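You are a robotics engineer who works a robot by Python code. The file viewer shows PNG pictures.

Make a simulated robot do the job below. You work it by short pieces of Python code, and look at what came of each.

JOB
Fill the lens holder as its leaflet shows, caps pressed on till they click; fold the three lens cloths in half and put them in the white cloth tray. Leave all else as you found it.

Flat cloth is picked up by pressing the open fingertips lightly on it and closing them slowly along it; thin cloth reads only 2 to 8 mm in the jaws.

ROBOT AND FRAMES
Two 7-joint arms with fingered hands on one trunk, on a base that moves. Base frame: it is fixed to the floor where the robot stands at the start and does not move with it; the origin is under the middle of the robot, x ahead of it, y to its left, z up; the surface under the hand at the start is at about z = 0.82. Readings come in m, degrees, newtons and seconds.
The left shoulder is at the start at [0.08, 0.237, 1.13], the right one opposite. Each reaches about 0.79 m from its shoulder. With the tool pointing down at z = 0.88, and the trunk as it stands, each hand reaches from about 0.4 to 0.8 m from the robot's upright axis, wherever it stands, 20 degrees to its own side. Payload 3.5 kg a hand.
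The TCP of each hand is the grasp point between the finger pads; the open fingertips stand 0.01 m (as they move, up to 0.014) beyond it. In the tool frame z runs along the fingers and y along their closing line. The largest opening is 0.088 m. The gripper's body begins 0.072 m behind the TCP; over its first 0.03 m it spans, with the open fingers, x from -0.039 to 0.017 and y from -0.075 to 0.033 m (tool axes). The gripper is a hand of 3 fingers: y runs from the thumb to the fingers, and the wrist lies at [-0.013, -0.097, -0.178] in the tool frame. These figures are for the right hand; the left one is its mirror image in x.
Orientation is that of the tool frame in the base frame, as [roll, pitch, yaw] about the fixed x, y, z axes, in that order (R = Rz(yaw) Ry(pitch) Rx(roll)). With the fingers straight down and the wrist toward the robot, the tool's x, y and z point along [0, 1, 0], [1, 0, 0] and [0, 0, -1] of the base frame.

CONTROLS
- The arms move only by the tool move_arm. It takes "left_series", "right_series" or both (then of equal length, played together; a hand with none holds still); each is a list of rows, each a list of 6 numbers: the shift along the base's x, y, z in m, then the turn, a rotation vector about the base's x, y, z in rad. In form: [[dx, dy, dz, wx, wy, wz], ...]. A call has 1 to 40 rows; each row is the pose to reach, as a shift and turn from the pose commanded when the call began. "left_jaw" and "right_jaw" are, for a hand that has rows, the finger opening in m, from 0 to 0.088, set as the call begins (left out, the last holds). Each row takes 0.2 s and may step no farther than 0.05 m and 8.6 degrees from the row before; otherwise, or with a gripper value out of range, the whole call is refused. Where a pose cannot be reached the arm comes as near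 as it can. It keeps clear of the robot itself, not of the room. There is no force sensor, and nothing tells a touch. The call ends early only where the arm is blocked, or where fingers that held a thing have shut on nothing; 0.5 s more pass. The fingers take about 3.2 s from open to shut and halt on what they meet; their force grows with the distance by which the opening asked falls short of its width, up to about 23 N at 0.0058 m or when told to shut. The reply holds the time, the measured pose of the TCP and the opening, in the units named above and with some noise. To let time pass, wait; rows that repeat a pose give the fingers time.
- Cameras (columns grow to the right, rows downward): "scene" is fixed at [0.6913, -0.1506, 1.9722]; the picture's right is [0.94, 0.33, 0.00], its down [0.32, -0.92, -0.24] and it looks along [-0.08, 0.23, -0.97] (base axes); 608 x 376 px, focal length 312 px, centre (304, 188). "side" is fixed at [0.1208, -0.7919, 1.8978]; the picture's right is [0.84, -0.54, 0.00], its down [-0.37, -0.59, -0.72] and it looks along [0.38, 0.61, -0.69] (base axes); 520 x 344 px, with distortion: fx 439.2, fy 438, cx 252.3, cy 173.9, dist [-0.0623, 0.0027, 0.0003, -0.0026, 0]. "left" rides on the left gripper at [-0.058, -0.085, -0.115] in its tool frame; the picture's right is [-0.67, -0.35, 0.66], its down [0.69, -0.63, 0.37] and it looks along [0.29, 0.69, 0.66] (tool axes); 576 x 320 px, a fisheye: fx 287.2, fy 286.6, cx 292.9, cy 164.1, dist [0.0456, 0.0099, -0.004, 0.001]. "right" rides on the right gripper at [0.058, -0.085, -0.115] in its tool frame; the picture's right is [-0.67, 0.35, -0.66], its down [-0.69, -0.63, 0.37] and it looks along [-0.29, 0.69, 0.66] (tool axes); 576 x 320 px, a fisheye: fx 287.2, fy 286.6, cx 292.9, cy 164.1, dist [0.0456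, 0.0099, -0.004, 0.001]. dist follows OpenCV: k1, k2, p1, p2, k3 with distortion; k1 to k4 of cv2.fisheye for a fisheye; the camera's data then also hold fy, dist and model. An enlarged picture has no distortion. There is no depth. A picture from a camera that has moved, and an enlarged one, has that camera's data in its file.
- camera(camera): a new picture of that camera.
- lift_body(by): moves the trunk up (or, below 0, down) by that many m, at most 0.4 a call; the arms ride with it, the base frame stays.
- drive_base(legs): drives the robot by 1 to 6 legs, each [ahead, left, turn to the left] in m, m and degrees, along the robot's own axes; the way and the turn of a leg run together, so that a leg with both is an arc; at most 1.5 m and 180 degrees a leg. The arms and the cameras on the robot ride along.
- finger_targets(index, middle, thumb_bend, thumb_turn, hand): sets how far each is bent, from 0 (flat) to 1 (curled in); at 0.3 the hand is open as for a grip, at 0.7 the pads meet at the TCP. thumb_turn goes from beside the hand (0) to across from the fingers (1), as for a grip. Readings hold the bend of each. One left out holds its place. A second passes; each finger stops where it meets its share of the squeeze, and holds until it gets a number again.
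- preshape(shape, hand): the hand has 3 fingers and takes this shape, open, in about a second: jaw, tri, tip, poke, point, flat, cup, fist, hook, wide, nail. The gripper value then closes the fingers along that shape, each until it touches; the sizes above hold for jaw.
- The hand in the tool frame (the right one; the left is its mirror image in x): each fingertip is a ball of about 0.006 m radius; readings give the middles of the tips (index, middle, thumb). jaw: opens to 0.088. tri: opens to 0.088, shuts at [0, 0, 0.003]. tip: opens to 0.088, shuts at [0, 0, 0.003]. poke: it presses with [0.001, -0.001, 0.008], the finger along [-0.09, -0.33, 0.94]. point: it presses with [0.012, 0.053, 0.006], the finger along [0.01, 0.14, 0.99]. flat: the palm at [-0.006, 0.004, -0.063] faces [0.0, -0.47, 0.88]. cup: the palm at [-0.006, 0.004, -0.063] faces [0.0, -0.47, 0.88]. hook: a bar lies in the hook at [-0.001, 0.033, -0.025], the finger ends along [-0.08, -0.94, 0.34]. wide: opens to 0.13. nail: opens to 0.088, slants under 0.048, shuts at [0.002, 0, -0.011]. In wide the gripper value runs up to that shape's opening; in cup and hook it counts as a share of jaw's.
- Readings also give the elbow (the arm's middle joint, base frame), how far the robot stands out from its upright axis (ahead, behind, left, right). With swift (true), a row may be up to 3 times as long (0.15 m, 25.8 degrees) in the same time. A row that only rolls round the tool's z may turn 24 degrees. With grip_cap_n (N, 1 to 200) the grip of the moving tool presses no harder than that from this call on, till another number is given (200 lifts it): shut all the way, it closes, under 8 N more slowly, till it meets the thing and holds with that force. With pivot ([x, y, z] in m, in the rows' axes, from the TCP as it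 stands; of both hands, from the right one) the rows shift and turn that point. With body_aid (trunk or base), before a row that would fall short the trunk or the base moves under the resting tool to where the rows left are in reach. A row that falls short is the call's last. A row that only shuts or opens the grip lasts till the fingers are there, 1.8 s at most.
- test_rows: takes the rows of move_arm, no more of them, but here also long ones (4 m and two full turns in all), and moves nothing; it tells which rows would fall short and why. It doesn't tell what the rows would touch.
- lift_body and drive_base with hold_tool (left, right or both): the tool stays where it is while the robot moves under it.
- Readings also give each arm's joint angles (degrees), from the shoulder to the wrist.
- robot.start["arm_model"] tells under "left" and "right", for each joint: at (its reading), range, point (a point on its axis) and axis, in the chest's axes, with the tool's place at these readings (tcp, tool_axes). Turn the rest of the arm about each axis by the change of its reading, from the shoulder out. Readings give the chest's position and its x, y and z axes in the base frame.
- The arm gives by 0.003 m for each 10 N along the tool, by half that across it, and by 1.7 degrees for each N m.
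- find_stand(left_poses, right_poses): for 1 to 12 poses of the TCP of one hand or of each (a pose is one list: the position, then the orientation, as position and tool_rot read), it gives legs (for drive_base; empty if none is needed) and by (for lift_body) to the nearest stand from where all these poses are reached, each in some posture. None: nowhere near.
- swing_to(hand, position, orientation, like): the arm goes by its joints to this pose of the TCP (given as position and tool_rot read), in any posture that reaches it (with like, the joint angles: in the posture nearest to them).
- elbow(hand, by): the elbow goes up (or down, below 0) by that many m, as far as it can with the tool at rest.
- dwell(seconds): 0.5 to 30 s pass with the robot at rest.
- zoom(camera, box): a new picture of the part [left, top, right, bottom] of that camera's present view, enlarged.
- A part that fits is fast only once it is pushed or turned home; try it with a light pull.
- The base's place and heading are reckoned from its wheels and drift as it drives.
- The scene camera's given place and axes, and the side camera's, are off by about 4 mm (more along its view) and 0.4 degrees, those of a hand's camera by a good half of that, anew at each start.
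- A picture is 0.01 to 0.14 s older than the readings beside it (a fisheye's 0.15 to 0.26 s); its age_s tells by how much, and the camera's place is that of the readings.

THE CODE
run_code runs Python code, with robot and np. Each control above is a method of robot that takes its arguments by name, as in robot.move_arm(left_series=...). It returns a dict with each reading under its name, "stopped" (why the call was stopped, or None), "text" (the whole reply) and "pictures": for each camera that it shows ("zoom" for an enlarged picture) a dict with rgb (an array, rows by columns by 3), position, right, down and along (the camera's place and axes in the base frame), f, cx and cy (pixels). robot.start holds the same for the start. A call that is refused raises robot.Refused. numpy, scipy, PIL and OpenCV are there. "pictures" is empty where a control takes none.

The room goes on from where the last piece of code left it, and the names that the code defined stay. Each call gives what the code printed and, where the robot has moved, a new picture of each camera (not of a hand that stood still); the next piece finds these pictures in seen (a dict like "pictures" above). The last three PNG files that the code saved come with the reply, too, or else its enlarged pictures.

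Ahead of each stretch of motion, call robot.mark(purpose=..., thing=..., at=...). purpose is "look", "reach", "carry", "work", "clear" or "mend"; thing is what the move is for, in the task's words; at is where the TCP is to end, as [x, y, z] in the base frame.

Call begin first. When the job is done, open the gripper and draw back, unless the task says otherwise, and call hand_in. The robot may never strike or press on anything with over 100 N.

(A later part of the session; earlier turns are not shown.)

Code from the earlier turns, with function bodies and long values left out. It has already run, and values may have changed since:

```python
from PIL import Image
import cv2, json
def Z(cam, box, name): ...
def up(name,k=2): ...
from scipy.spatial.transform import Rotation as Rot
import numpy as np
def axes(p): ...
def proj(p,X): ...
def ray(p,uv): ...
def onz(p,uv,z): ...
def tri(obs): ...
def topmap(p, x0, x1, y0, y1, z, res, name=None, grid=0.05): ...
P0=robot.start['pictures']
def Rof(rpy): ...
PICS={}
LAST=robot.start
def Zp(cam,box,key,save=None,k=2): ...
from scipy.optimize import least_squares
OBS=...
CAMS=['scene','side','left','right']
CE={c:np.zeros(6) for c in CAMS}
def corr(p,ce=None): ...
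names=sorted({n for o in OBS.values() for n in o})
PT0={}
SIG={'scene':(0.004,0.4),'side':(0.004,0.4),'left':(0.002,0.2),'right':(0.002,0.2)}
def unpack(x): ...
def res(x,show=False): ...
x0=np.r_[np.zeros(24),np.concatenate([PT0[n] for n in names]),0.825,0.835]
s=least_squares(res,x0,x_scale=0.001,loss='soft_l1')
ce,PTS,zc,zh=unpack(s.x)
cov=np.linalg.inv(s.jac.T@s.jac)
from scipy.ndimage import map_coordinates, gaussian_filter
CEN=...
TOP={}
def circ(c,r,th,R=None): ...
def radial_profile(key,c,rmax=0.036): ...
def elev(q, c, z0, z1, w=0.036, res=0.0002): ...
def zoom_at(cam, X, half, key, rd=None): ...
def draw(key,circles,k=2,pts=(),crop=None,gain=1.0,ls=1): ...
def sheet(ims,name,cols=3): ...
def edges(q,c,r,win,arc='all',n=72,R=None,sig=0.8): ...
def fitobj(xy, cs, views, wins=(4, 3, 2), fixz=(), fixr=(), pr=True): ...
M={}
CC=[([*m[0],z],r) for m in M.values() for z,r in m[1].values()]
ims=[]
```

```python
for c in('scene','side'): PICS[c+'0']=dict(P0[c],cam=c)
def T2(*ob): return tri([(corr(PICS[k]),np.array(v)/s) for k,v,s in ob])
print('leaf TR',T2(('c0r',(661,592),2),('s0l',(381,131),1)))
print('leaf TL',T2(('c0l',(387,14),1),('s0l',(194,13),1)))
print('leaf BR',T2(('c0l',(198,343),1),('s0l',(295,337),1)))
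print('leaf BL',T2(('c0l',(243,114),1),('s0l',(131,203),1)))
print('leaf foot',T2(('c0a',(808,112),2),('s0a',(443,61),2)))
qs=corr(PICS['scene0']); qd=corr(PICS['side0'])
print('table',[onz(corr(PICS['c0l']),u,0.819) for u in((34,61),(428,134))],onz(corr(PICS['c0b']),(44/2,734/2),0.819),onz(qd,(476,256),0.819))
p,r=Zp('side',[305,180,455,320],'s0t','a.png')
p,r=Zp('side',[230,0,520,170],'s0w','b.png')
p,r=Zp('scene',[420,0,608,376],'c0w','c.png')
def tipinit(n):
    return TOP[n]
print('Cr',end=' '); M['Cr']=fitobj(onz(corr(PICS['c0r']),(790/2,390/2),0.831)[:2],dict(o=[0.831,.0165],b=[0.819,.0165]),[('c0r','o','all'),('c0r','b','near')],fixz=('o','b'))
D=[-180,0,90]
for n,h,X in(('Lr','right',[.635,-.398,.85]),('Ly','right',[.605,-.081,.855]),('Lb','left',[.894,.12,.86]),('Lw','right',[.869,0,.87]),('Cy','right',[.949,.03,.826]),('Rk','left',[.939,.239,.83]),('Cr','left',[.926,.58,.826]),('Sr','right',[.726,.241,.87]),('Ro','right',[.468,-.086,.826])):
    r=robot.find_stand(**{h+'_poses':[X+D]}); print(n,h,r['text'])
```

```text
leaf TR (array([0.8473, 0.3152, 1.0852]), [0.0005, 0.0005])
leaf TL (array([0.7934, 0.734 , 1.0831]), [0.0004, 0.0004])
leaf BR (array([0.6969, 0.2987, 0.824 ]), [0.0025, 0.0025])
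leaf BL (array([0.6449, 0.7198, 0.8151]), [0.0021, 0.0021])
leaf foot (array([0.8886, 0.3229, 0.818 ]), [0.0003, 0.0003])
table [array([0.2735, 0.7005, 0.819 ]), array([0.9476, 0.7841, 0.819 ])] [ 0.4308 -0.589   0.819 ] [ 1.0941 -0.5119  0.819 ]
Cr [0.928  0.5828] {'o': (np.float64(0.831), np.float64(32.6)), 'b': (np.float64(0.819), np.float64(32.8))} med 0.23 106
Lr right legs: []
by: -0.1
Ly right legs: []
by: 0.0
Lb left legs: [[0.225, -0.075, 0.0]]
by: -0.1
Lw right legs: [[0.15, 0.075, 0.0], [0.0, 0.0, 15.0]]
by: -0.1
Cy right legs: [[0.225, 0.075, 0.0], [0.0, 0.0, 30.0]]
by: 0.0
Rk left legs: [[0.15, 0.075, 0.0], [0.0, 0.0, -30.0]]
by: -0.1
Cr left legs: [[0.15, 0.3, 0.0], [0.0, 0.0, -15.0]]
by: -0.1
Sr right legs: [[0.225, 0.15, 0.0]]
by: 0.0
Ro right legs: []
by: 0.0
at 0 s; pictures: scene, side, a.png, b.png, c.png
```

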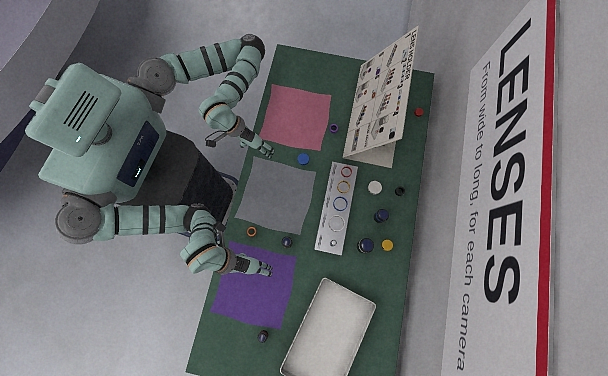

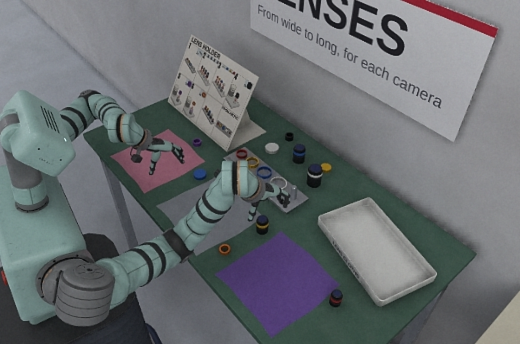

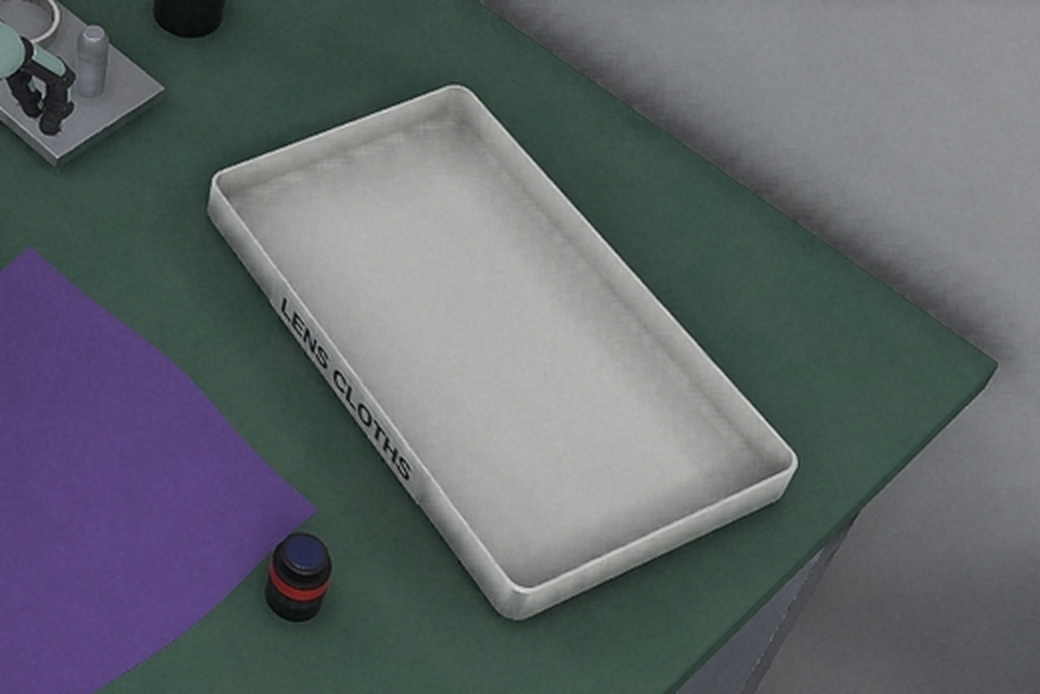

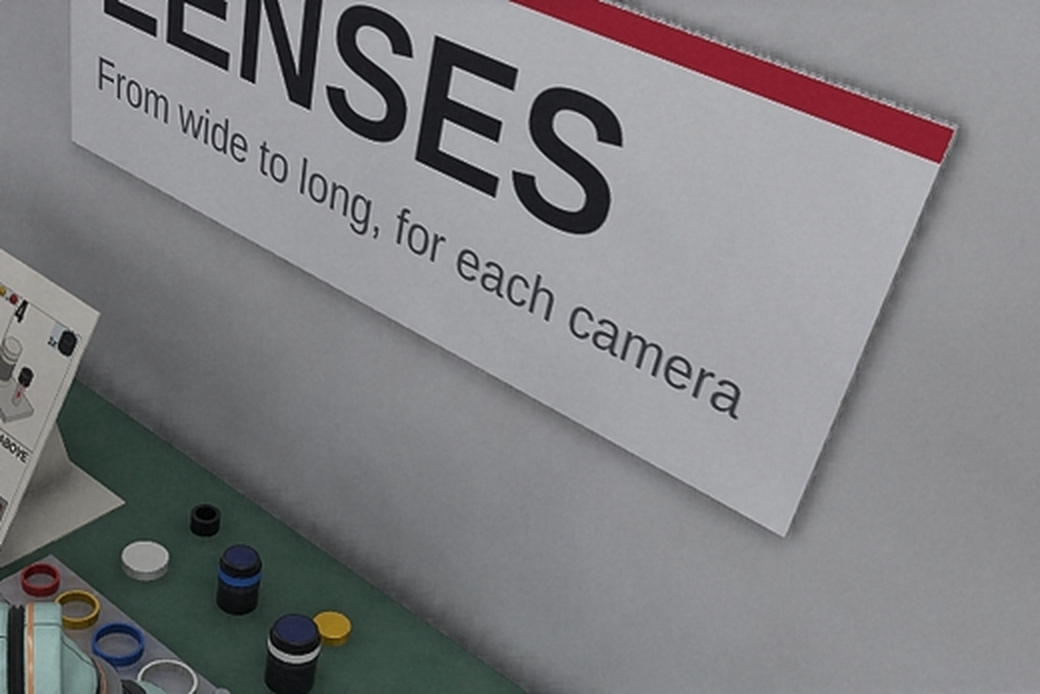

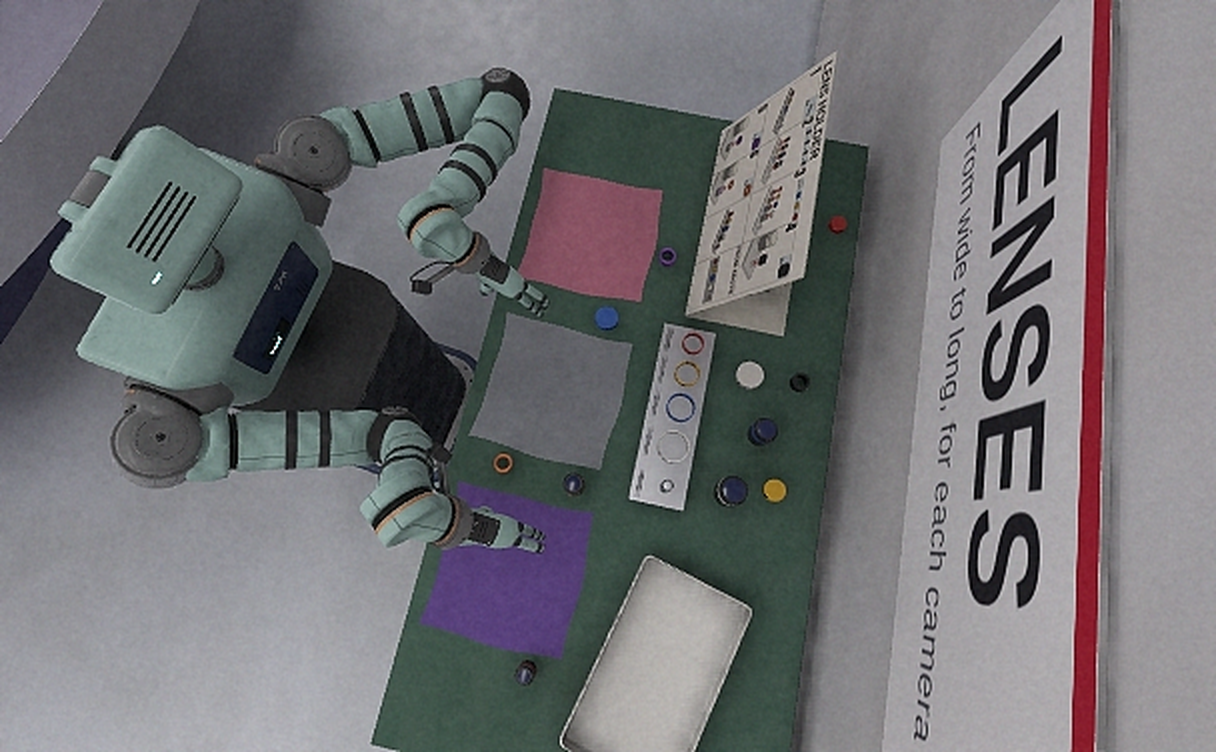

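```python
TH=np.radians(7.05); U=np.array([np.cos(TH),np.sin(TH),0]); V=np.array([-np.sin(TH),np.cos(TH),0]); ZU=np.array([0,0,1.])
def uvz(X): X=np.asarray(X); return np.array([X@U,X@V,X[2]])
def W(u,v,z): return u*U+v*V+z*ZU
X,e=T2(('c0w',(941,137),2),('s0w',(72,143),2)); print('sign',X,uvz(X),e)
print('wall foot',uvz(onz(corr(PICS['c0w']),(822/2,10/2),0)),uvz(onz(corr(PICS['c0w']),(813/2,65/2),0)))
p,r=Zp('scene',[100,100,280,270],'c0body','a.png')
p,r=Zp('side',[0,150,230,344],'s0body','b.png')
a=topmap(qs,-0.8,1.4,-0.8,2.2,0.0,0.004,'c.png',0.2); b=topmap(qd,-0.8,1.4,-0.8,2.2,0.0,0.004,'d.png',0.2)
sheet([np.array(Image.open('c.png')),np.array(Image.open('d.png'))],'c.png',2)
import os; os.remove('d.png')
```

```text
sign [0.9872 0.5982 1.1136] [1.0531 0.4725 1.1136] [0.0036, 0.0036]
wall foot [1.057  1.8551 0.    ] [ 1.0562  1.5995 -0.    ]
at 0 s; pictures: a.png, b.png, c.png
```

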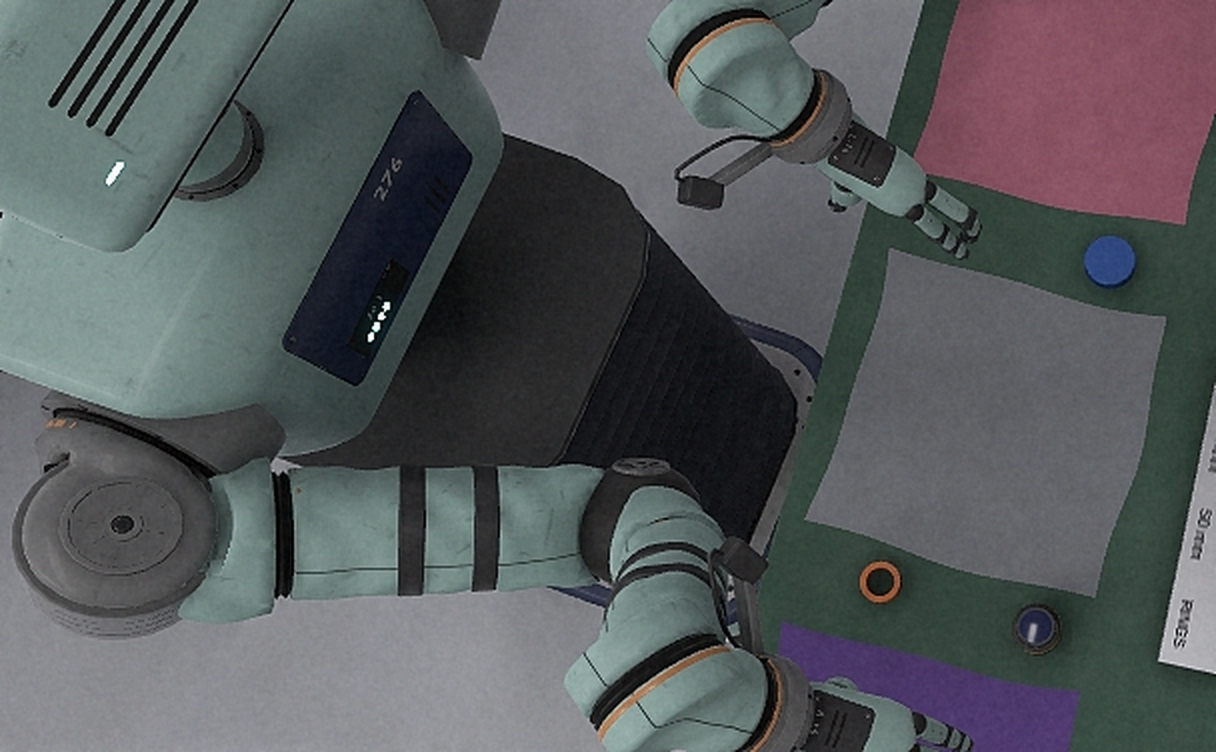

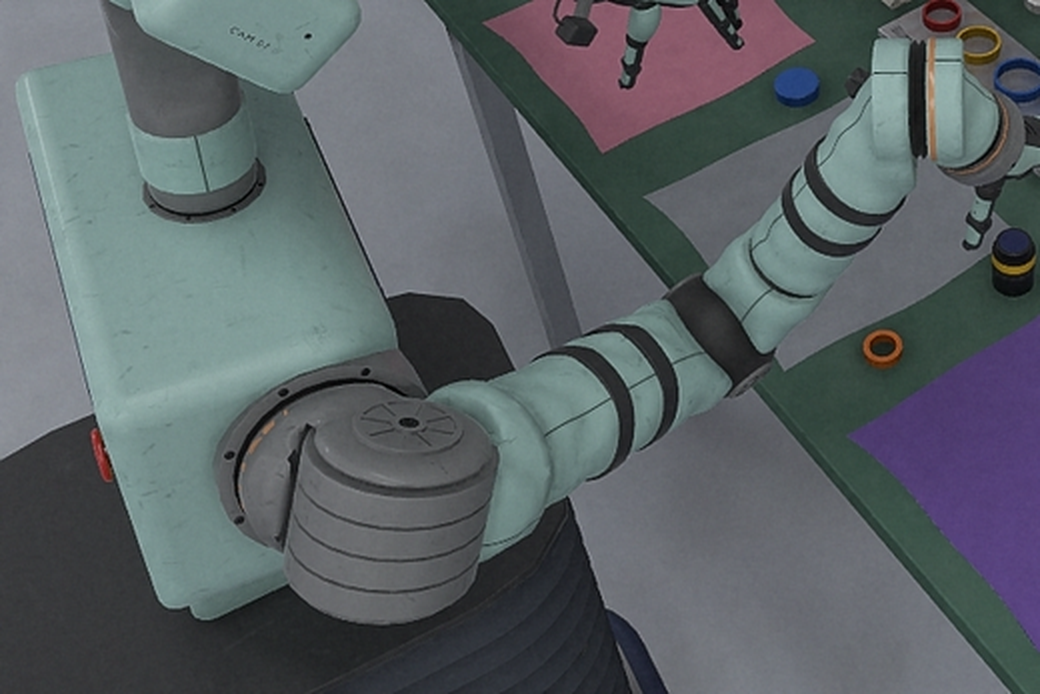

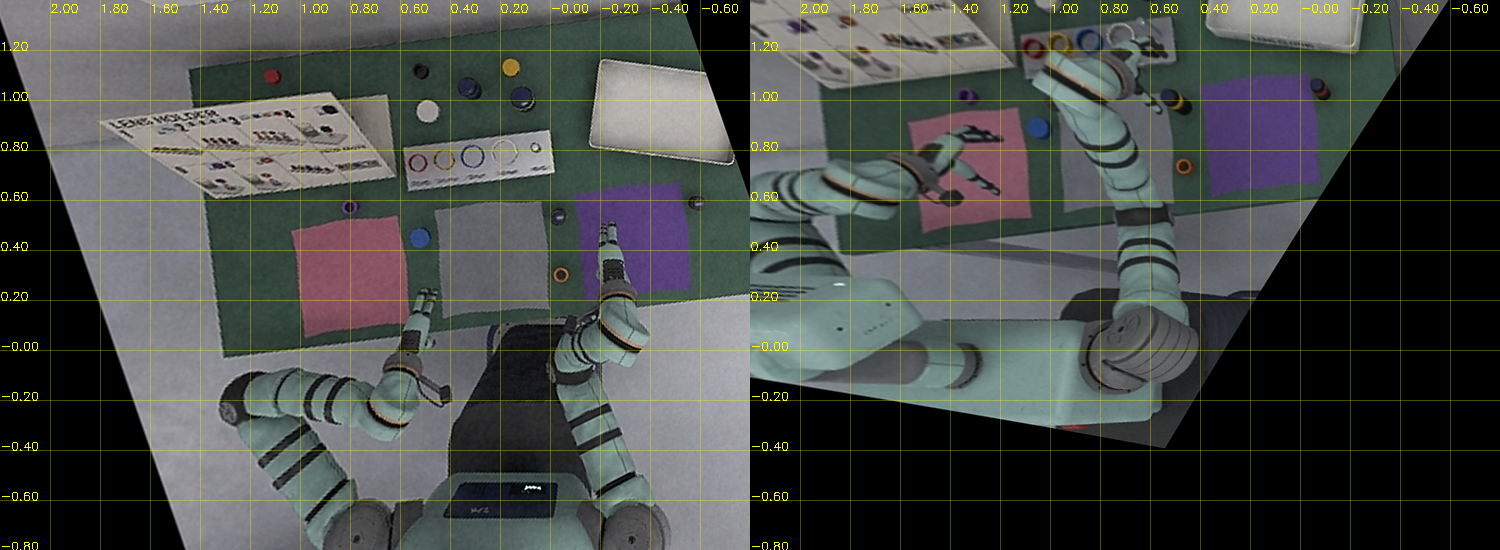

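```python
def line_xz(k1,u1,k2,u2):
    o1,v1=ray(corr(PICS[k1]),np.array(u1)/2); o2,v2=ray(corr(PICS[k2]),np.array(u2)/2)
    t=np.linalg.solve(np.array([[v1[0],-v2[0]],[v1[2],-v2[2]]]),[o2[0]-o1[0],o2[2]-o1[2]]); return o1+t[0]*v1,o2+t[1]*v2
print('body top front',line_xz('c0body',(640,290),'s0body',(572,510)),line_xz('c0body',(575,445),'s0body',(497,335)))
print('bellows foot',line_xz('c0body',(785,465),'s0body',(630,690)))
for z in(0.05,0.15,0.25): print(z,onz(corr(PICS['c0body']),(770/2,322/2),z),onz(corr(PICS['c0body']),(820/2,358/2),z),onz(corr(PICS['c0body']),(580/2,598/2),z),onz(corr(PICS['s0body']),(635/2,630/2),z),onz(corr(PICS['s0body']),(664/2,690/2),z))
for z in(0.6,0.7,0.8): print(z,[onz(corr(PICS['c0body']),np.array(u)/2,z) for u in((505,135),(575,157),(622,186),(648,232))],[onz(corr(PICS['s0body']),np.array(u)/2,z) for u in((420,293),(465,297),(490,318),(0,460))])
print('leg',[uvz(onz(corr(PICS['s0body']),np.array(u)/2,0.79)) for u in((447,30),)])
AM=robot.start['arm_model']
def fk(h,q,chest):
    m=AM[h]; R=np.eye(3); t=np.zeros(3); P=[];A=[]
    for i in range(7):
        p=np.array(m['point'][i]); a=np.array(m['axis'][i]); a=a/np.linalg.norm(a)
        P.append(R@p+t); A.append(R@a)
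        Ri=Rot.from_rotvec(a*np.radians(q[i]-m['at'][i])).as_matrix()
        t=t+R@(p-Ri@p); R=R@Ri
    c,C=chest
    return c+C@(R@np.array(m['tcp'])+t), C@R@np.array(m['tool_axes']).T, c+np.array(P)@C.T, np.array(A)@C.T
def chest_of(r): return np.array(r['chest position']),np.array(r['chest axes']).T
ch0=chest_of(robot.start)
for h in('left','right'):
    X,R,P,A=fk(h,AM[h]['at'],ch0); print(h,X,robot.start[h+'_position']); print(P); print(A); print('in tool',(P[4:]-X)@R, A[4:]@R)
for X in ([.726,.241,.87],[.75,.04,.88],[.87,0,.87],[.8,-.3,.87]):
    for h in('left','right'):
        c=np.array(LAST[h+'_position']); r=robot.test_rows(**{h+'_series':[list(np.array(X)-c)+[0,0,0]]}); print(X,h,r['text'])
```

```text
body top front (array([0.1838, 0.0774, 0.8431]), array([ 0.1838, -0.1021,  0.8431])) (array([ 0.1912, -0.0656,  0.8495]), array([0.1912, 0.0844, 0.8495]))
bellows foot (array([0.1901, 0.0393, 0.2631]), array([0.1901, 0.0359, 0.2631]))
0.05 [0.0253 0.2509 0.05  ] [0.1146 0.2245 0.05  ] [-0.068  -0.2044  0.05  ] [0.2352 0.2133 0.05  ] [0.2346 0.1215 0.05  ]
0.15 [0.06   0.2303 0.15  ] [0.1447 0.2052 0.15  ] [-0.0284 -0.2012  0.15  ] [0.2291 0.1588 0.15  ] [0.2285 0.072  0.15  ]
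0.25 [0.0947 0.2097 0.25  ] [0.1747 0.186  0.25  ] [ 0.0111 -0.1981  0.25  ] [0.2229 0.1043 0.25  ] [0.2224 0.0225 0.25  ]
0.6 [array([-0.1347,  0.2379,  0.6   ]), array([-0.0528,  0.2395,  0.6   ]), array([0.0085, 0.2256, 0.6   ]), array([0.0559, 0.187 , 0.6   ])] [array([0.1569, 0.3913, 0.6   ]), array([0.196 , 0.3602, 0.6   ]), array([0.2091, 0.3188, 0.6   ]), array([-0.2542,  0.4082,  0.6   ])]
0.7 [array([-0.0744,  0.21  ,  0.7   ]), array([0.0015, 0.2115, 0.7   ]), array([0.0583, 0.1986, 0.7   ]), array([0.1023, 0.1628, 0.7   ])] [array([0.1541, 0.3   , 0.7   ]), array([0.1902, 0.2713, 0.7   ]), array([0.2024, 0.2331, 0.7   ]), array([-0.2253,  0.3156,  0.7   ])]
0.8 [array([-0.0141,  0.1821,  0.8   ]), array([0.0558, 0.1835, 0.8   ]), array([0.1081, 0.1716, 0.8   ]), array([0.1487, 0.1386, 0.8   ])] [array([0.1514, 0.2087, 0.8   ]), array([0.1845, 0.1824, 0.8   ]), array([0.1956, 0.1473, 0.8   ]), array([-0.1963,  0.223 ,  0.8   ])]
leg [array([0.3547, 0.5178, 0.79  ])]
left [0.4141 0.1549 1.0008] [0.4176, 0.1558, 0.998]
[[0.0595 0.173  1.1206]
 [0.0801 0.2365 1.1299]
 [0.1392 0.3038 1.1184]
 [0.2987 0.4433 1.099 ]
 [0.3239 0.355  1.1268]
 [0.3167 0.1678 1.1783]
 [0.3499 0.1677 1.1345]]
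[[-0.049  -0.9553 -0.2915]
 [ 0.4799 -0.2784  0.832 ]
 [-0.6542 -0.7455  0.1278]
 [ 0.118  -0.2675 -0.9563]
 [ 0.0373  0.9636 -0.2649]
 [-0.8353  0.5497 -0.0062]
 [-0.6044  0.0004  0.7967]]
in tool [[ 0.2    -0.0897 -0.1264]
 [ 0.0127 -0.0968 -0.1779]
 [ 0.0127 -0.0638 -0.1339]] [[ 0.9638  0.0367  0.2643]
 [ 0.5498 -0.8352  0.0031]
 [-0.0001 -0.6018 -0.7986]]
right [ 0.5481 -0.1847  1.0472] [0.5517, -0.1839, 1.0442]
[[ 0.0595 -0.173   1.1206]
 [ 0.0802 -0.2365  1.1299]
 [ 0.1454 -0.1988  1.0801]
 [ 0.3167 -0.1165  0.9845]
 [ 0.3775 -0.136   1.0561]
 [ 0.4512 -0.1977  1.225 ]
 [ 0.4844 -0.1976  1.1811]]
[[ 0.049  -0.9554  0.2914]
 [-0.4771 -0.2787 -0.8335]
 [ 0.722   0.4165 -0.5526]
 [ 0.1984 -0.8897 -0.4113]
 [ 0.3793 -0.3173  0.8692]
 [ 0.8484 -0.5293  0.0121]
 [ 0.602   0.0016 -0.7986]]
in tool [[ 0.0491 -0.1705 -0.0089]
 [-0.0127 -0.0969 -0.1778]
 [-0.0127 -0.0638 -0.1338]] [[-0.3183  0.3786 -0.8692]
 [-0.5315  0.847  -0.012 ]
 [ 0.      0.6019  0.7987]]
[0.726, 0.241, 0.87] left every row is in reach
left fingertips at the last pose, as now bent (base frame): [[0.774, 0.235, 0.87], [0.775, 0.249, 0.869], [0.675, 0.24, 0.871]]
[0.726, 0.241, 0.87] right right hand would fall short: row 1 (row 1: the arm is stretched; short by 0.157 m and 0.0 degrees; no clear posture reaches the last pose from here; it does with the base 0.141 m ahead and 0.141 to the left; with body_aid the robot looks for a place from which the rows are in reach)
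right fingertips at the last pose, as now bent (base frame): [[0.774, 0.245, 0.869], [0.775, 0.231, 0.868], [0.675, 0.24, 0.871]]
[0.75, 0.04, 0.88] left left hand would fall short: row 1 (row 1: the arm is stretched; short by 0.013 m and 0.0 degrees; the last pose is in reach with the trunk moved by -0.15 m; with body_aid the robot looks for a place from which the rows are in reach)
left fingertips at the last pose, as now bent (base frame): [[0.798, 0.034, 0.88], [0.799, 0.048, 0.879], [0.699, 0.039, 0.881]]
[0.75, 0.04, 0.88] right right hand would fall short: row 1 (row 1: the arm is stretched; short by 0.049 m and 0.0 degrees; the last pose is in reach with the trunk moved by -0.1 m; with body_aid the robot looks for a place from which the rows are in reach)
right fingertips at the last pose, as now bent (base frame): [[0.798, 0.044, 0.879], [0.799, 0.03, 0.878], [0.699, 0.039, 0.881]]
[0.87, 0, 0.87] left left hand would fall short: row 1 (row 1: the arm is stretched; short by 0.141 m and 0.0 degrees; no clear posture reaches the last pose from here; it does with the base 0.2 m ahead and 0.0 to the left; with body_aid the robot looks for a place from which the rows are in reach)
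left fingertips at the last pose, as now bent (base frame): [[0.918, -0.006, 0.87], [0.919, 0.008, 0.869], [0.819, -0.001, 0.871]]
[0.87, 0, 0.87] right right hand would fall short: row 1 (row 1: the arm is stretched; short by 0.153 m and 0.0 degrees; no clear posture reaches the last pose from here; it does with the base 0.2 m ahead and 0.0 to the left; with body_aid the robot looks for a place from which the rows are in reach)
right fingertips at the last pose, as now bent (base frame): [[0.918, 0.004, 0.869], [0.919, -0.01, 0.868], [0.819, -0.001, 0.871]]
[0.8, -0.3, 0.87] left left hand would fall short: row 1 (row 1: the arm is stretched; short by 0.233 m and 0.0 degrees; no clear posture reaches the last pose from here; it does with the base 0.212 m ahead and -0.212 to the left; with body_aid the robot looks for a place from which the rows are in reach)
left fingertips at the last pose, as now bent (base frame): [[0.848, -0.306, 0.87], [0.849, -0.292, 0.869], [0.749, -0.301, 0.871]]
[0.8, -0.3, 0.87] right right hand would fall short: row 1 (row 1: the arm is stretched; short by 0.047 m and 0.0 degrees; the last pose is in reach with the trunk moved by -0.2 m; with body_aid the robot looks for a place from which the rows are in reach)
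right fingertips at the last pose, as now bent (base frame): [[0.848, -0.296, 0.869], [0.849, -0.31, 0.868], [0.749, -0.301, 0.871]]
at 0 s; pictures: scene, side
```

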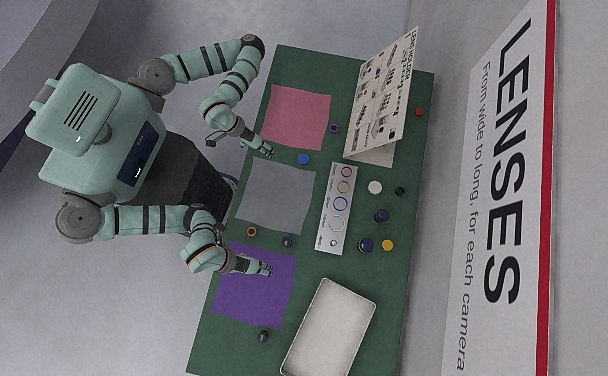

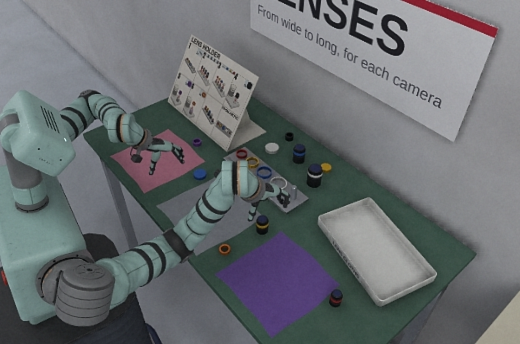

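```python
import re
def short(t): return t.split('\n')[0][:330]
for x in(.75,.76,.77,.78,.79,.80,.81,.82,.83,.84,.86):
    c=np.array(LAST['left_position']); r=robot.test_rows(left_series=[list(np.array([x,.237,.83])-c)+[0,0,0]]); 
    f=robot.find_stand(left_poses=[[x,.237,.83,-180,0,90]])
    print(x,short(r['text'])[40:],'|',f['text'].replace('\n',' '))
for n in TOP: print(n,uvz(TOP[n]))
```

```text
0.75  | legs: [[0.075, 0.0, 0.0]] by: -0.1
0.76 : the arm is stretched; short by 0.004 m and 0.0 degrees; the last pose is in reach with the trunk moved by -0.1 m; with body_aid the robot looks for a place from which the rows are in reach) | legs: [[0.075, 0.0, 0.0]] by: -0.1
0.77 : the arm is stretched; short by 0.015 m and 0.0 degrees; the last pose is in reach with the trunk moved by -0.1 m; with body_aid the robot looks for a place from which the rows are in reach) | legs: [[0.075, 0.0, 0.0]] by: -0.1
0.78 : the arm is stretched; short by 0.024 m and 0.0 degrees; the last pose is in reach with the trunk moved by -0.15 m; with body_aid the robot looks for a place from which the rows are in reach) | legs: [[0.15, 0.0, 0.0]] by: 0.0
0.79 : the arm is stretched; short by 0.034 m and 0.0 degrees; the last pose is in reach with the trunk moved by -0.15 m; with body_aid the robot looks for a place from which the rows are in reach) | legs: [[0.075, 0.0, 0.0]] by: -0.2
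0.8 : the arm is stretched; short by 0.045 m and 0.0 degrees; the last pose is in reach with the trunk moved by -0.15 m; with body_aid the robot looks for a place from which the rows are in reach) | legs: [[0.075, 0.0, 0.0]] by: -0.2
0.81 : the arm is stretched; short by 0.054 m and 0.0 degrees; the last pose is in reach with the trunk moved by -0.2 m; with body_aid the robot looks for a place from which the rows are in reach) | legs: [[0.15, 0.0, 0.0]] by: -0.1
0.82 : the arm is stretched; short by 0.065 m and 0.0 degrees; the last pose is in reach with the trunk moved by -0.15 m; with body_aid the robot looks for a place from which the rows are in reach) | legs: [[0.15, 0.0, 0.0]] by: -0.1
0.83 : the arm is stretched; short by 0.075 m and 0.0 degrees; the last pose is in reach with the trunk moved by -0.15 m; with body_aid the robot looks for a place from which the rows are in reach) | legs: [[0.15, 0.0, 0.0]] by: -0.1
0.84 : the arm is stretched; short by 0.085 m and 0.0 degrees; the last pose is in reach with the trunk moved by -0.15 m; with body_aid the robot looks for a place from which the rows are in reach) | legs: [[0.15, 0.0, 0.0]] by: -0.1
0.86 : the arm is stretched; short by 0.105 m and 0.0 degrees; the last pose is in reach with the trunk moved by -0.2 m; with body_aid the robot looks for a place from which the rows are in reach) | legs: [[0.225, 0.0, 0.0]] by: 0.0
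Sr [0.7505 0.1513 0.8439]
Sy [0.7505 0.0908 0.8449]
Sb [0.75   0.0246 0.8446]
Sw [ 0.7498 -0.0497  0.8445]
Lb [0.9023 0.009  0.8827]
Lw [ 0.862  -0.1081  0.8903]
Ly [ 0.5907 -0.1546  0.8741]
Lr [ 0.5813 -0.4732  0.8659]
Cw [0.8674 0.1168 0.8312]
Cy [ 0.9452 -0.087   0.8296]
Cb [0.5797 0.1705 0.8291]
Rk [0.9603 0.122  0.8389]
Rp [0.6696 0.3206 0.8335]
Ro [ 0.4535 -0.1427  0.8294]
Cr [0.9901 0.4622 0.834 ]
at 0 s; pictures: scene, side
```

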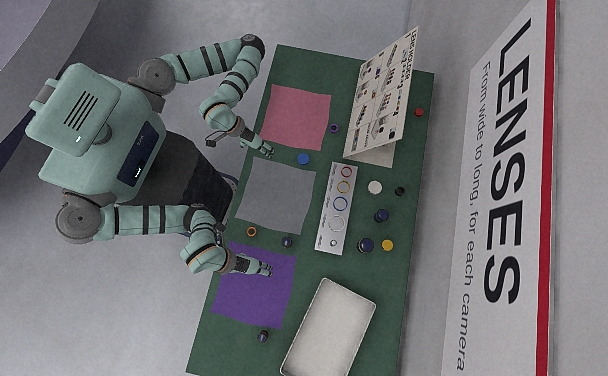

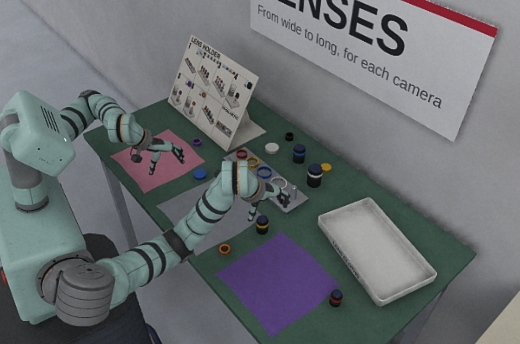

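```python
def Rd(yaw=0,pitch=0,roll=0):
    # fingers down, closing line at heading yaw; pitch>0 swings the fingertips forward; roll about the closing line
    B=np.array([[0,1,0],[1,0,0],[0,0,-1.]]).T
    return Rot.from_euler('ZYX',[yaw,-pitch,roll],degrees=True).as_matrix()@B
def rpy(R): return [float(a) for a in Rot.from_matrix(R).as_euler('xyz',degrees=True)]
def ik(h,X,R,chest,q0,wq=0.002,elb=None,we=0.05):
    rg=np.array(AM[h]['range']); q0=np.clip(np.array(q0,float),rg[:,0]+1.01,rg[:,1]-1.01)
    def f(q):
        x,r,P,A=fk(h,q,chest); o=[(x-X)*100,Rot.from_matrix(r@R.T).as_rotvec()*30,(q-q0)*wq*0.1]
        if elb is not None: o.append((P[3]-elb)*we*10)
        return np.concatenate(o)
    s=least_squares(f,q0,bounds=(rg[:,0]+1,rg[:,1]-1),max_nfev=60)
    return s.x,np.linalg.norm(s.fun[:3])/100,np.degrees(np.linalg.norm(s.fun[3:6])/30)
def body_balls(h,q,chest,opening=0.06):
    x,R,P,A=fk(h,q,chest); m=1 if h=='right' else -1; B=[]
    for t in np.linspace(0,1,7): B.append((P[1]+t*(P[3]-P[1]),0.05,'upper'))
    for t in np.linspace(0,0.85,7): B.append((P[3]+t*(P[5]-P[3]),0.048,'fore'))
    B.append((P[5],0.075,'wrist'))
    T=lambda a,b,c: x+R@np.array([m*a,b,c])
    B+=[(T(-.0127,-.058,-.126),0.047,'flange'),(T(-.01,-.025,-.09),0.03,'palm'),(T(-.005,.005,-.068),0.026,'palm'),(T(.058,-.088,-.12),0.025,'cam')]
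    o=opening/2+0.006
    for t in(0,.33,.66,1):
        B.append((T(-.002,o+t*(0.03-o)+0.008*np.sin(np.pi*t),0.003-t*0.055),0.015 if t else 0.008,'finger'))
        B.append((T(0,-o+t*(-0.035+o),0.003-t*0.06),0.007+0.008*t,'thumb'))
    return B
def dquad(X,o,a,b):
    d=X-o; s=np.clip(d@a/(a@a),0,1); t=np.clip(d@b/(b@b),0,1); return np.linalg.norm(d-s*a-t*b)
def dbox(p,lo,hi): return np.linalg.norm(np.maximum(0,np.maximum(np.array(lo)-p,p-np.array(hi))))
def obst(X):
    p=uvz(X)
    return {'wall':1.052-p[0],'table':dbox(p,[.357,-.637,.74],[1.037,.662,.819]),
     'leaflet':min(dquad(p,np.array([.728,.209,.82]),np.array([.1515,0,.265]),np.array([0,.422,0]))-0.004,
                   dquad(p,np.array([.915,.23,.82]),np.array([-.09,0,.17]),np.array([0,.38,0]))-0.004)}
def clear(h,q,chest,opening=0.06,Tw=None):
    best={}
    for c,r,n in body_balls(h,q,chest,opening):
        if Tw is not None: c=Tw(c)
        for k,d in obst(c).items():
            if k=='table' and n in('finger','thumb'): continue
            if k not in best or d-r<best[k][0]: best[k]=(round(float(d-r),3),n)
    return best
ims=[]
for key in('c0c','s0c','c0d','s0body'):
    q=corr(PICS[key]); im=q['rgb'].copy()
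    for h in('left','right'):
        for c,r,n in body_balls(h,AM[h]['at'],ch0,0.088):
            u=proj(q,c)[0]; rr=r*q['f']/((c-q['position'])@q['along']); cv2.circle(im,(int(u[0]),int(u[1])),int(rr),(255,0,0),1)
    ims.append(im)
sheet(ims,'a.png',2)
XLr=np.array([*TOP['Lr'][:2],0.848])
rng=np.random.default_rng(0)
for yaw in(0,20):
  for q0 in (AM['right']['at'],[60,50,-40,70,100,-60,100],[60,50,-40,70,-30,60,-50]):
    q,e,a=ik('right',XLr+[0,0,0.07],Rd(yaw),ch0,q0,elb=np.array([.3,-.48,1.1]))
    print(yaw,np.round(q),round(e,4),round(a,1),fk('right',q,ch0)[2][3])
ims=[]
p=zoom_at('scene',TOP['Lr'],0.04,'eLr_c'); p=zoom_at('right',TOP['Lr']-[0,0,.02],0.05,'eLr_r')
CC=[([*TOP['Lr'][:2],z],r) for z,r in((.866,.012),(.854,.016),(.820,.016))]
sheet([draw(k,CC,k=1,gain=1.6) for k in('eLr_c','eLr','eLr_r')],'b.png')
```

```text
0 [  50.   35.   12.   77.   61. -105.   29.] 0.0 0.0 [ 0.2869 -0.379   0.9601]
0 [ 64.  72. -50.  78.  88. -64.  41.] 0.0 0.0 [ 0.259  -0.4787  1.1008]
0 [ 60.  69. -43.  78.  86. -69.  41.] 0.0 0.0 [ 0.2586 -0.4764  1.0845]
20 [ 52.  55. -13.  69.  90. -86.  10.] 0.0 0.0 [ 0.2704 -0.4464  1.0231]
20 [ 64.  70. -49.  70. 107. -63.   7.] 0.0 0.0 [ 0.2628 -0.4755  1.0986]
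20 [ 65.  71. -51.  70. 107. -62.   7.] 0.0 0.0 [ 0.2629 -0.4757  1.1014]
at 0 s; pictures: a.png, b.png
```

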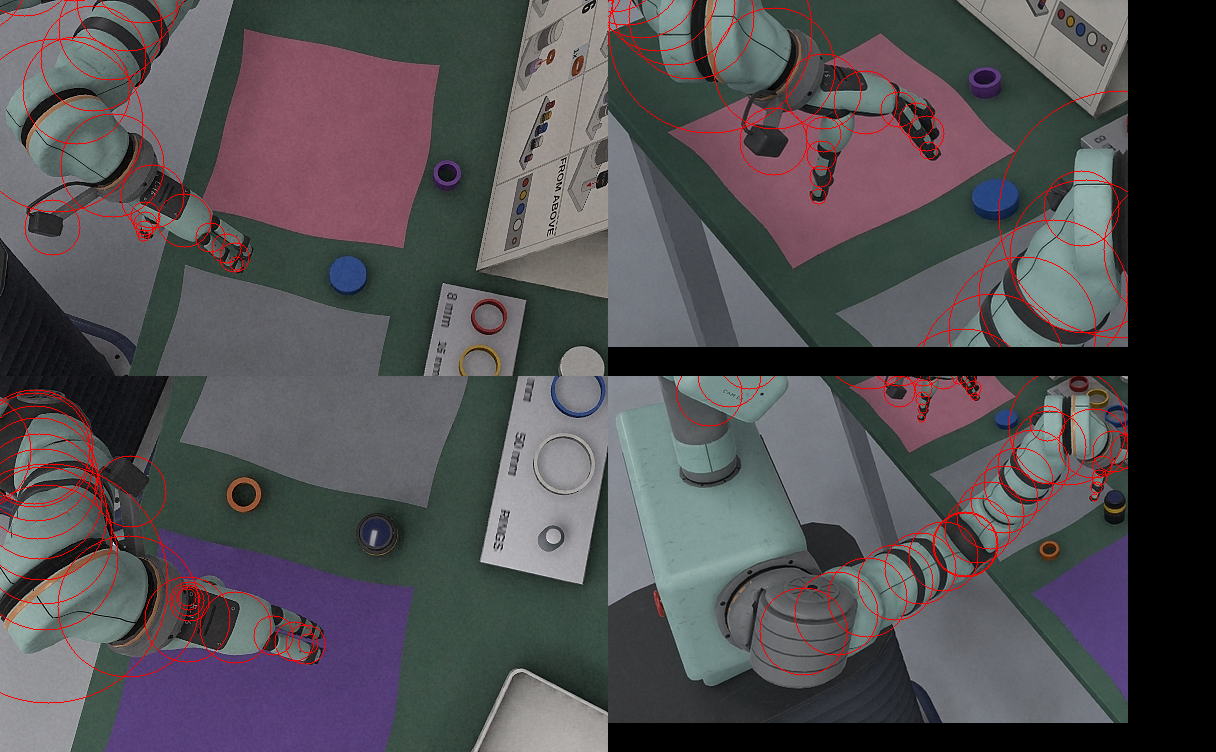

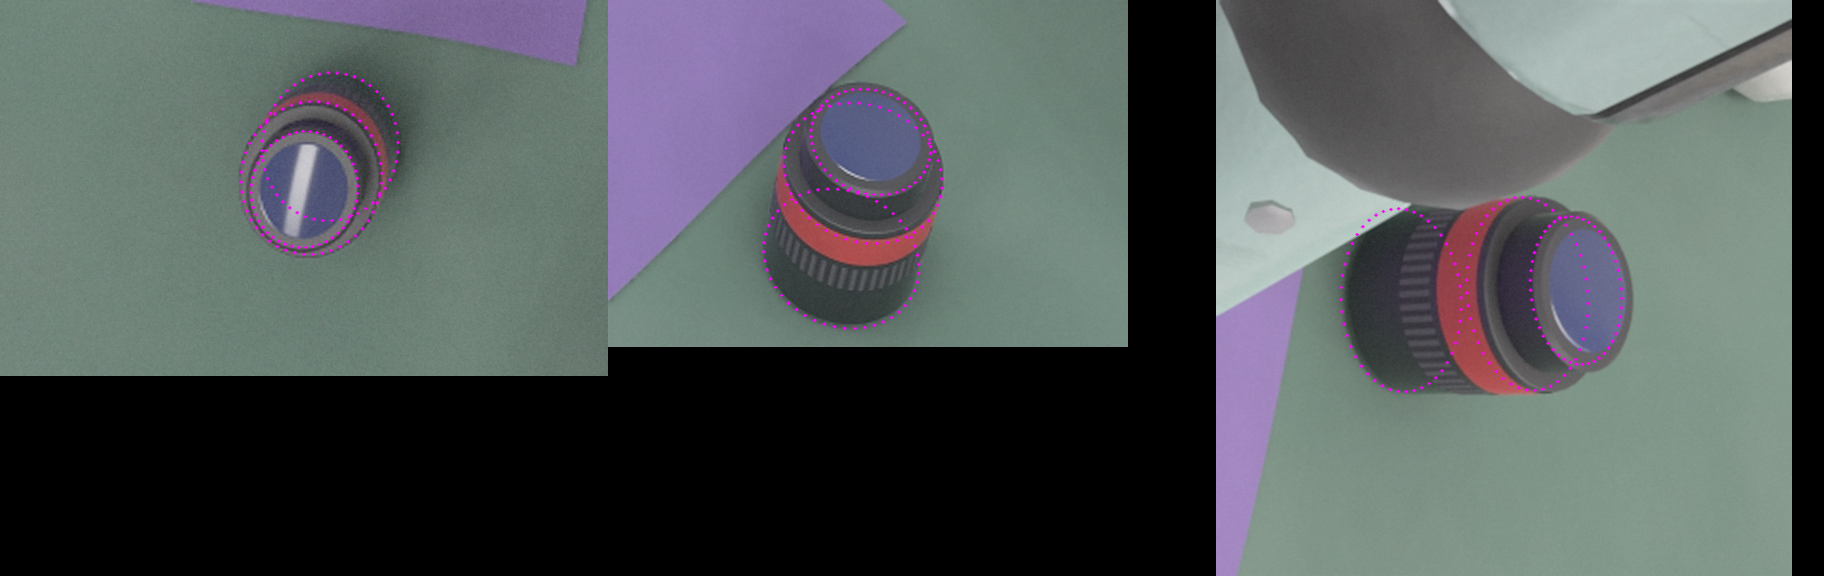

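```python
CMD={h:(np.array(LAST[h+'_position']),Rof(LAST[h+'_tool_rot'])) for h in('left','right')}
def upd(r,hands=('left','right'),quiet=False):
    global LAST
    LAST=r
    if r['stopped']: print('STOPPED:',r['stopped'])
    if not quiet:
        for h in hands:
            X=np.array(r[h+'_position']); R=Rof(r[h+'_tool_rot'])
            print(h,'t',r['time'],'pos',X,'off mm',np.round((X-CMD[h][0])*1000,1),'deg',np.round(np.degrees(Rot.from_matrix(R@CMD[h][1].T).as_rotvec()),1),'open',r[h+'_opening'],'elbow',r[h+'_elbow'],'q',np.round(r[h+'_joint angles']))
        print('chest',r['chest position'],r['robot x, y, heading'])
    return r
def sync(hands=('left','right')):
    for h in hands: CMD[h]=(np.array(LAST[h+'_position']),Rof(LAST[h+'_tool_rot']))
def swing(h,X,R,like):
    r=robot.swing_to(hand=h,position=[float(a) for a in X],orientation=rpy(R),like=[float(a) for a in like]); CMD[h]=(np.array(X,float),R); return upd(r,(h,))
def mark(p,t,at): robot.mark(purpose=p,thing=t,at=[round(float(a),4) for a in at])
def sim_swing(h,q0,q1,chest,n=8,Tw=None):
    for t in np.linspace(0,1,n):
        q=np.array(q0)+t*(np.array(q1)-np.array(q0)); x,R,P,A=fk(h,q,chest); print(x,P[3],clear(h,q,chest,Tw=Tw))
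X=XLr+[0,0,0.055]
q,e,a=ik('right',X,Rd(20),ch0,[64,70,-49,70,107,-63,7],elb=np.array([.3,-.48,1.1]))
sim_swing('right',LAST['right_joint angles'],q,ch0)
mark('reach','red lens',XLr)
r=swing('right',X,Rd(20),q); print(r['text'])
```

```text
[ 0.548  -0.1846  1.0474] [ 0.3167 -0.1164  0.9846] {'wall': (0.475, 'finger'), 'table': (0.125, 'upper'), 'leaflet': (0.517, 'finger')}
[ 0.5901 -0.1597  1.0862] [ 0.3391 -0.1705  0.9882] {'wall': (0.433, 'finger'), 'table': (0.124, 'upper'), 'leaflet': (0.484, 'finger')}
[ 0.615  -0.1352  1.0919] [ 0.3514 -0.2268  0.9966] {'wall': (0.409, 'finger'), 'table': (0.131, 'upper'), 'leaflet': (0.449, 'finger')}
[ 0.6301 -0.1271  1.0655] [ 0.3535 -0.2834  1.0094] {'wall': (0.395, 'finger'), 'table': (0.145, 'upper'), 'leaflet': (0.425, 'finger')}
[ 0.6392 -0.1468  1.0193] [ 0.3455 -0.3385  1.0267] {'wall': (0.389, 'finger'), 'table': (0.165, 'upper'), 'leaflet': (0.428, 'finger')}
[ 0.6442 -0.1985  0.9689] [ 0.3275 -0.3901  1.0482] {'wall': (0.388, 'finger'), 'table': (0.192, 'palm'), 'leaflet': (0.468, 'finger')}
[ 0.6444 -0.2826  0.9271] [ 0.2999 -0.4364  1.0735] {'wall': (0.395, 'finger'), 'table': (0.15, 'palm'), 'leaflet': (0.549, 'finger')}
[ 0.635  -0.3983  0.903 ] [ 0.2636 -0.4753  1.1023] {'wall': (0.415, 'finger'), 'table': (0.126, 'palm'), 'leaflet': (0.671, 'finger')}
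right t 3.1 pos [ 0.6355 -0.3981  0.9027] off mm [ 0.5  0.2 -0.3] deg [0.1 0.  0.2] open 0.0878 elbow [0.261, -0.478, 1.101] q [ 65.  71. -53.  71. 107. -59.   6.]
chest [0.0242, -0.0007, 1.1253] [-0.0018, -0.0038, 0.1]
time: 3.1
left_position: [0.4177, 0.1543, 0.998]
left_tool_rot: [-179.9, 0.1, 90.0]
left_opening: 0.0878
left_shape: jaw
left_bend: [0.3, 0.3, 0.3, 0.97]
left_fingertips: [[-0.0047, 0.049, 0.0021], [0.0096, 0.05, 0.0033], [-0.0004, -0.0489, 0.0015]]
left_joint angles: [70.5, 62.2, -41.6, 141.0, 106.2, -130.1, 129.4]
left_elbow: [0.299, 0.443, 1.099]
right_position: [0.6355, -0.3981, 0.9027]
right_tool_rot: [180.0, -0.1, 110.2]
right_opening: 0.0878
right_shape: jaw
right_bend: [0.3, 0.3, 0.3, 0.97]
right_fingertips: [[0.005, 0.0496, 0.0017], [-0.0093, 0.0499, 0.0027], [0.0004, -0.0502, 0.0003]]
right_joint angles: [64.7, 71.4, -53.0, 71.0, 107.3, -58.8, 6.0]
right_elbow: [0.261, -0.478, 1.101]
trunk travel left (down, up): [-0.204, 0.251]
robot x, y, heading: [-0.0018, -0.0038, 0.1]
stands out: [0.7, 0.23, 0.51, 0.54]
chest position: [0.0242, -0.0007, 1.1253]
chest axes: [[0.9855, 0.0, -0.1699], [0.0001, 1.0, 0.0006], [0.1699, -0.0006, 0.9855]]
at 3 s; pictures: scene, right, side
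```

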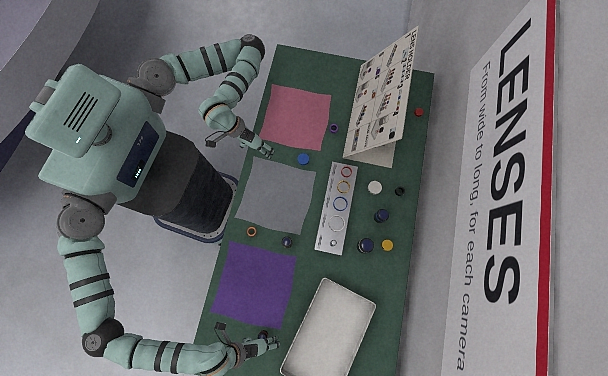

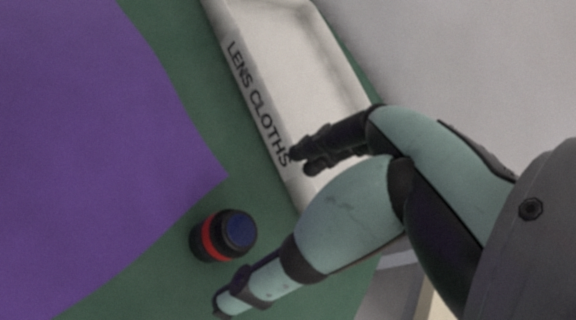

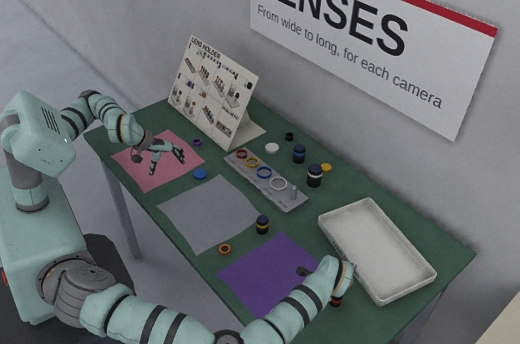

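```python
p,r=Zp('right',[165,150,295,290],'r1a')
CC=[([*TOP['Lr'][:2],z],r) for z,r in((.866,.012),(.854,.016),(.820,.016))]
tips=p['tcp']+p['tips']@p['Rt'].T
Image.fromarray(draw('r1a',CC,k=2,gain=1.6,pts=[PTS['U2'],*tips])).save('a.png')
p,r=Zp('right',[195,110,345,320],'r1b')
Image.fromarray(draw('r1b',[],k=2,gain=2.0,pts=[PTS['U2'],*tips])).save('b.png')
print(proj(corr(PICS['r1a']),PTS['U2'])*2,proj(corr(PICS['r1b']),[PTS['U2'],*tips])*2,p['f'])
p,r=Zp('side',[215,135,315,220],'s1a','c.png')
```

```text
[[609.6511 204.5166]] [[ 380.4611  342.5407]
 [ 740.513   237.2782]
 [ 806.7205  313.1454]
 [ 384.4576 1019.9982]] 706.8
at 3 s; pictures: a.png, b.png, c.png
```

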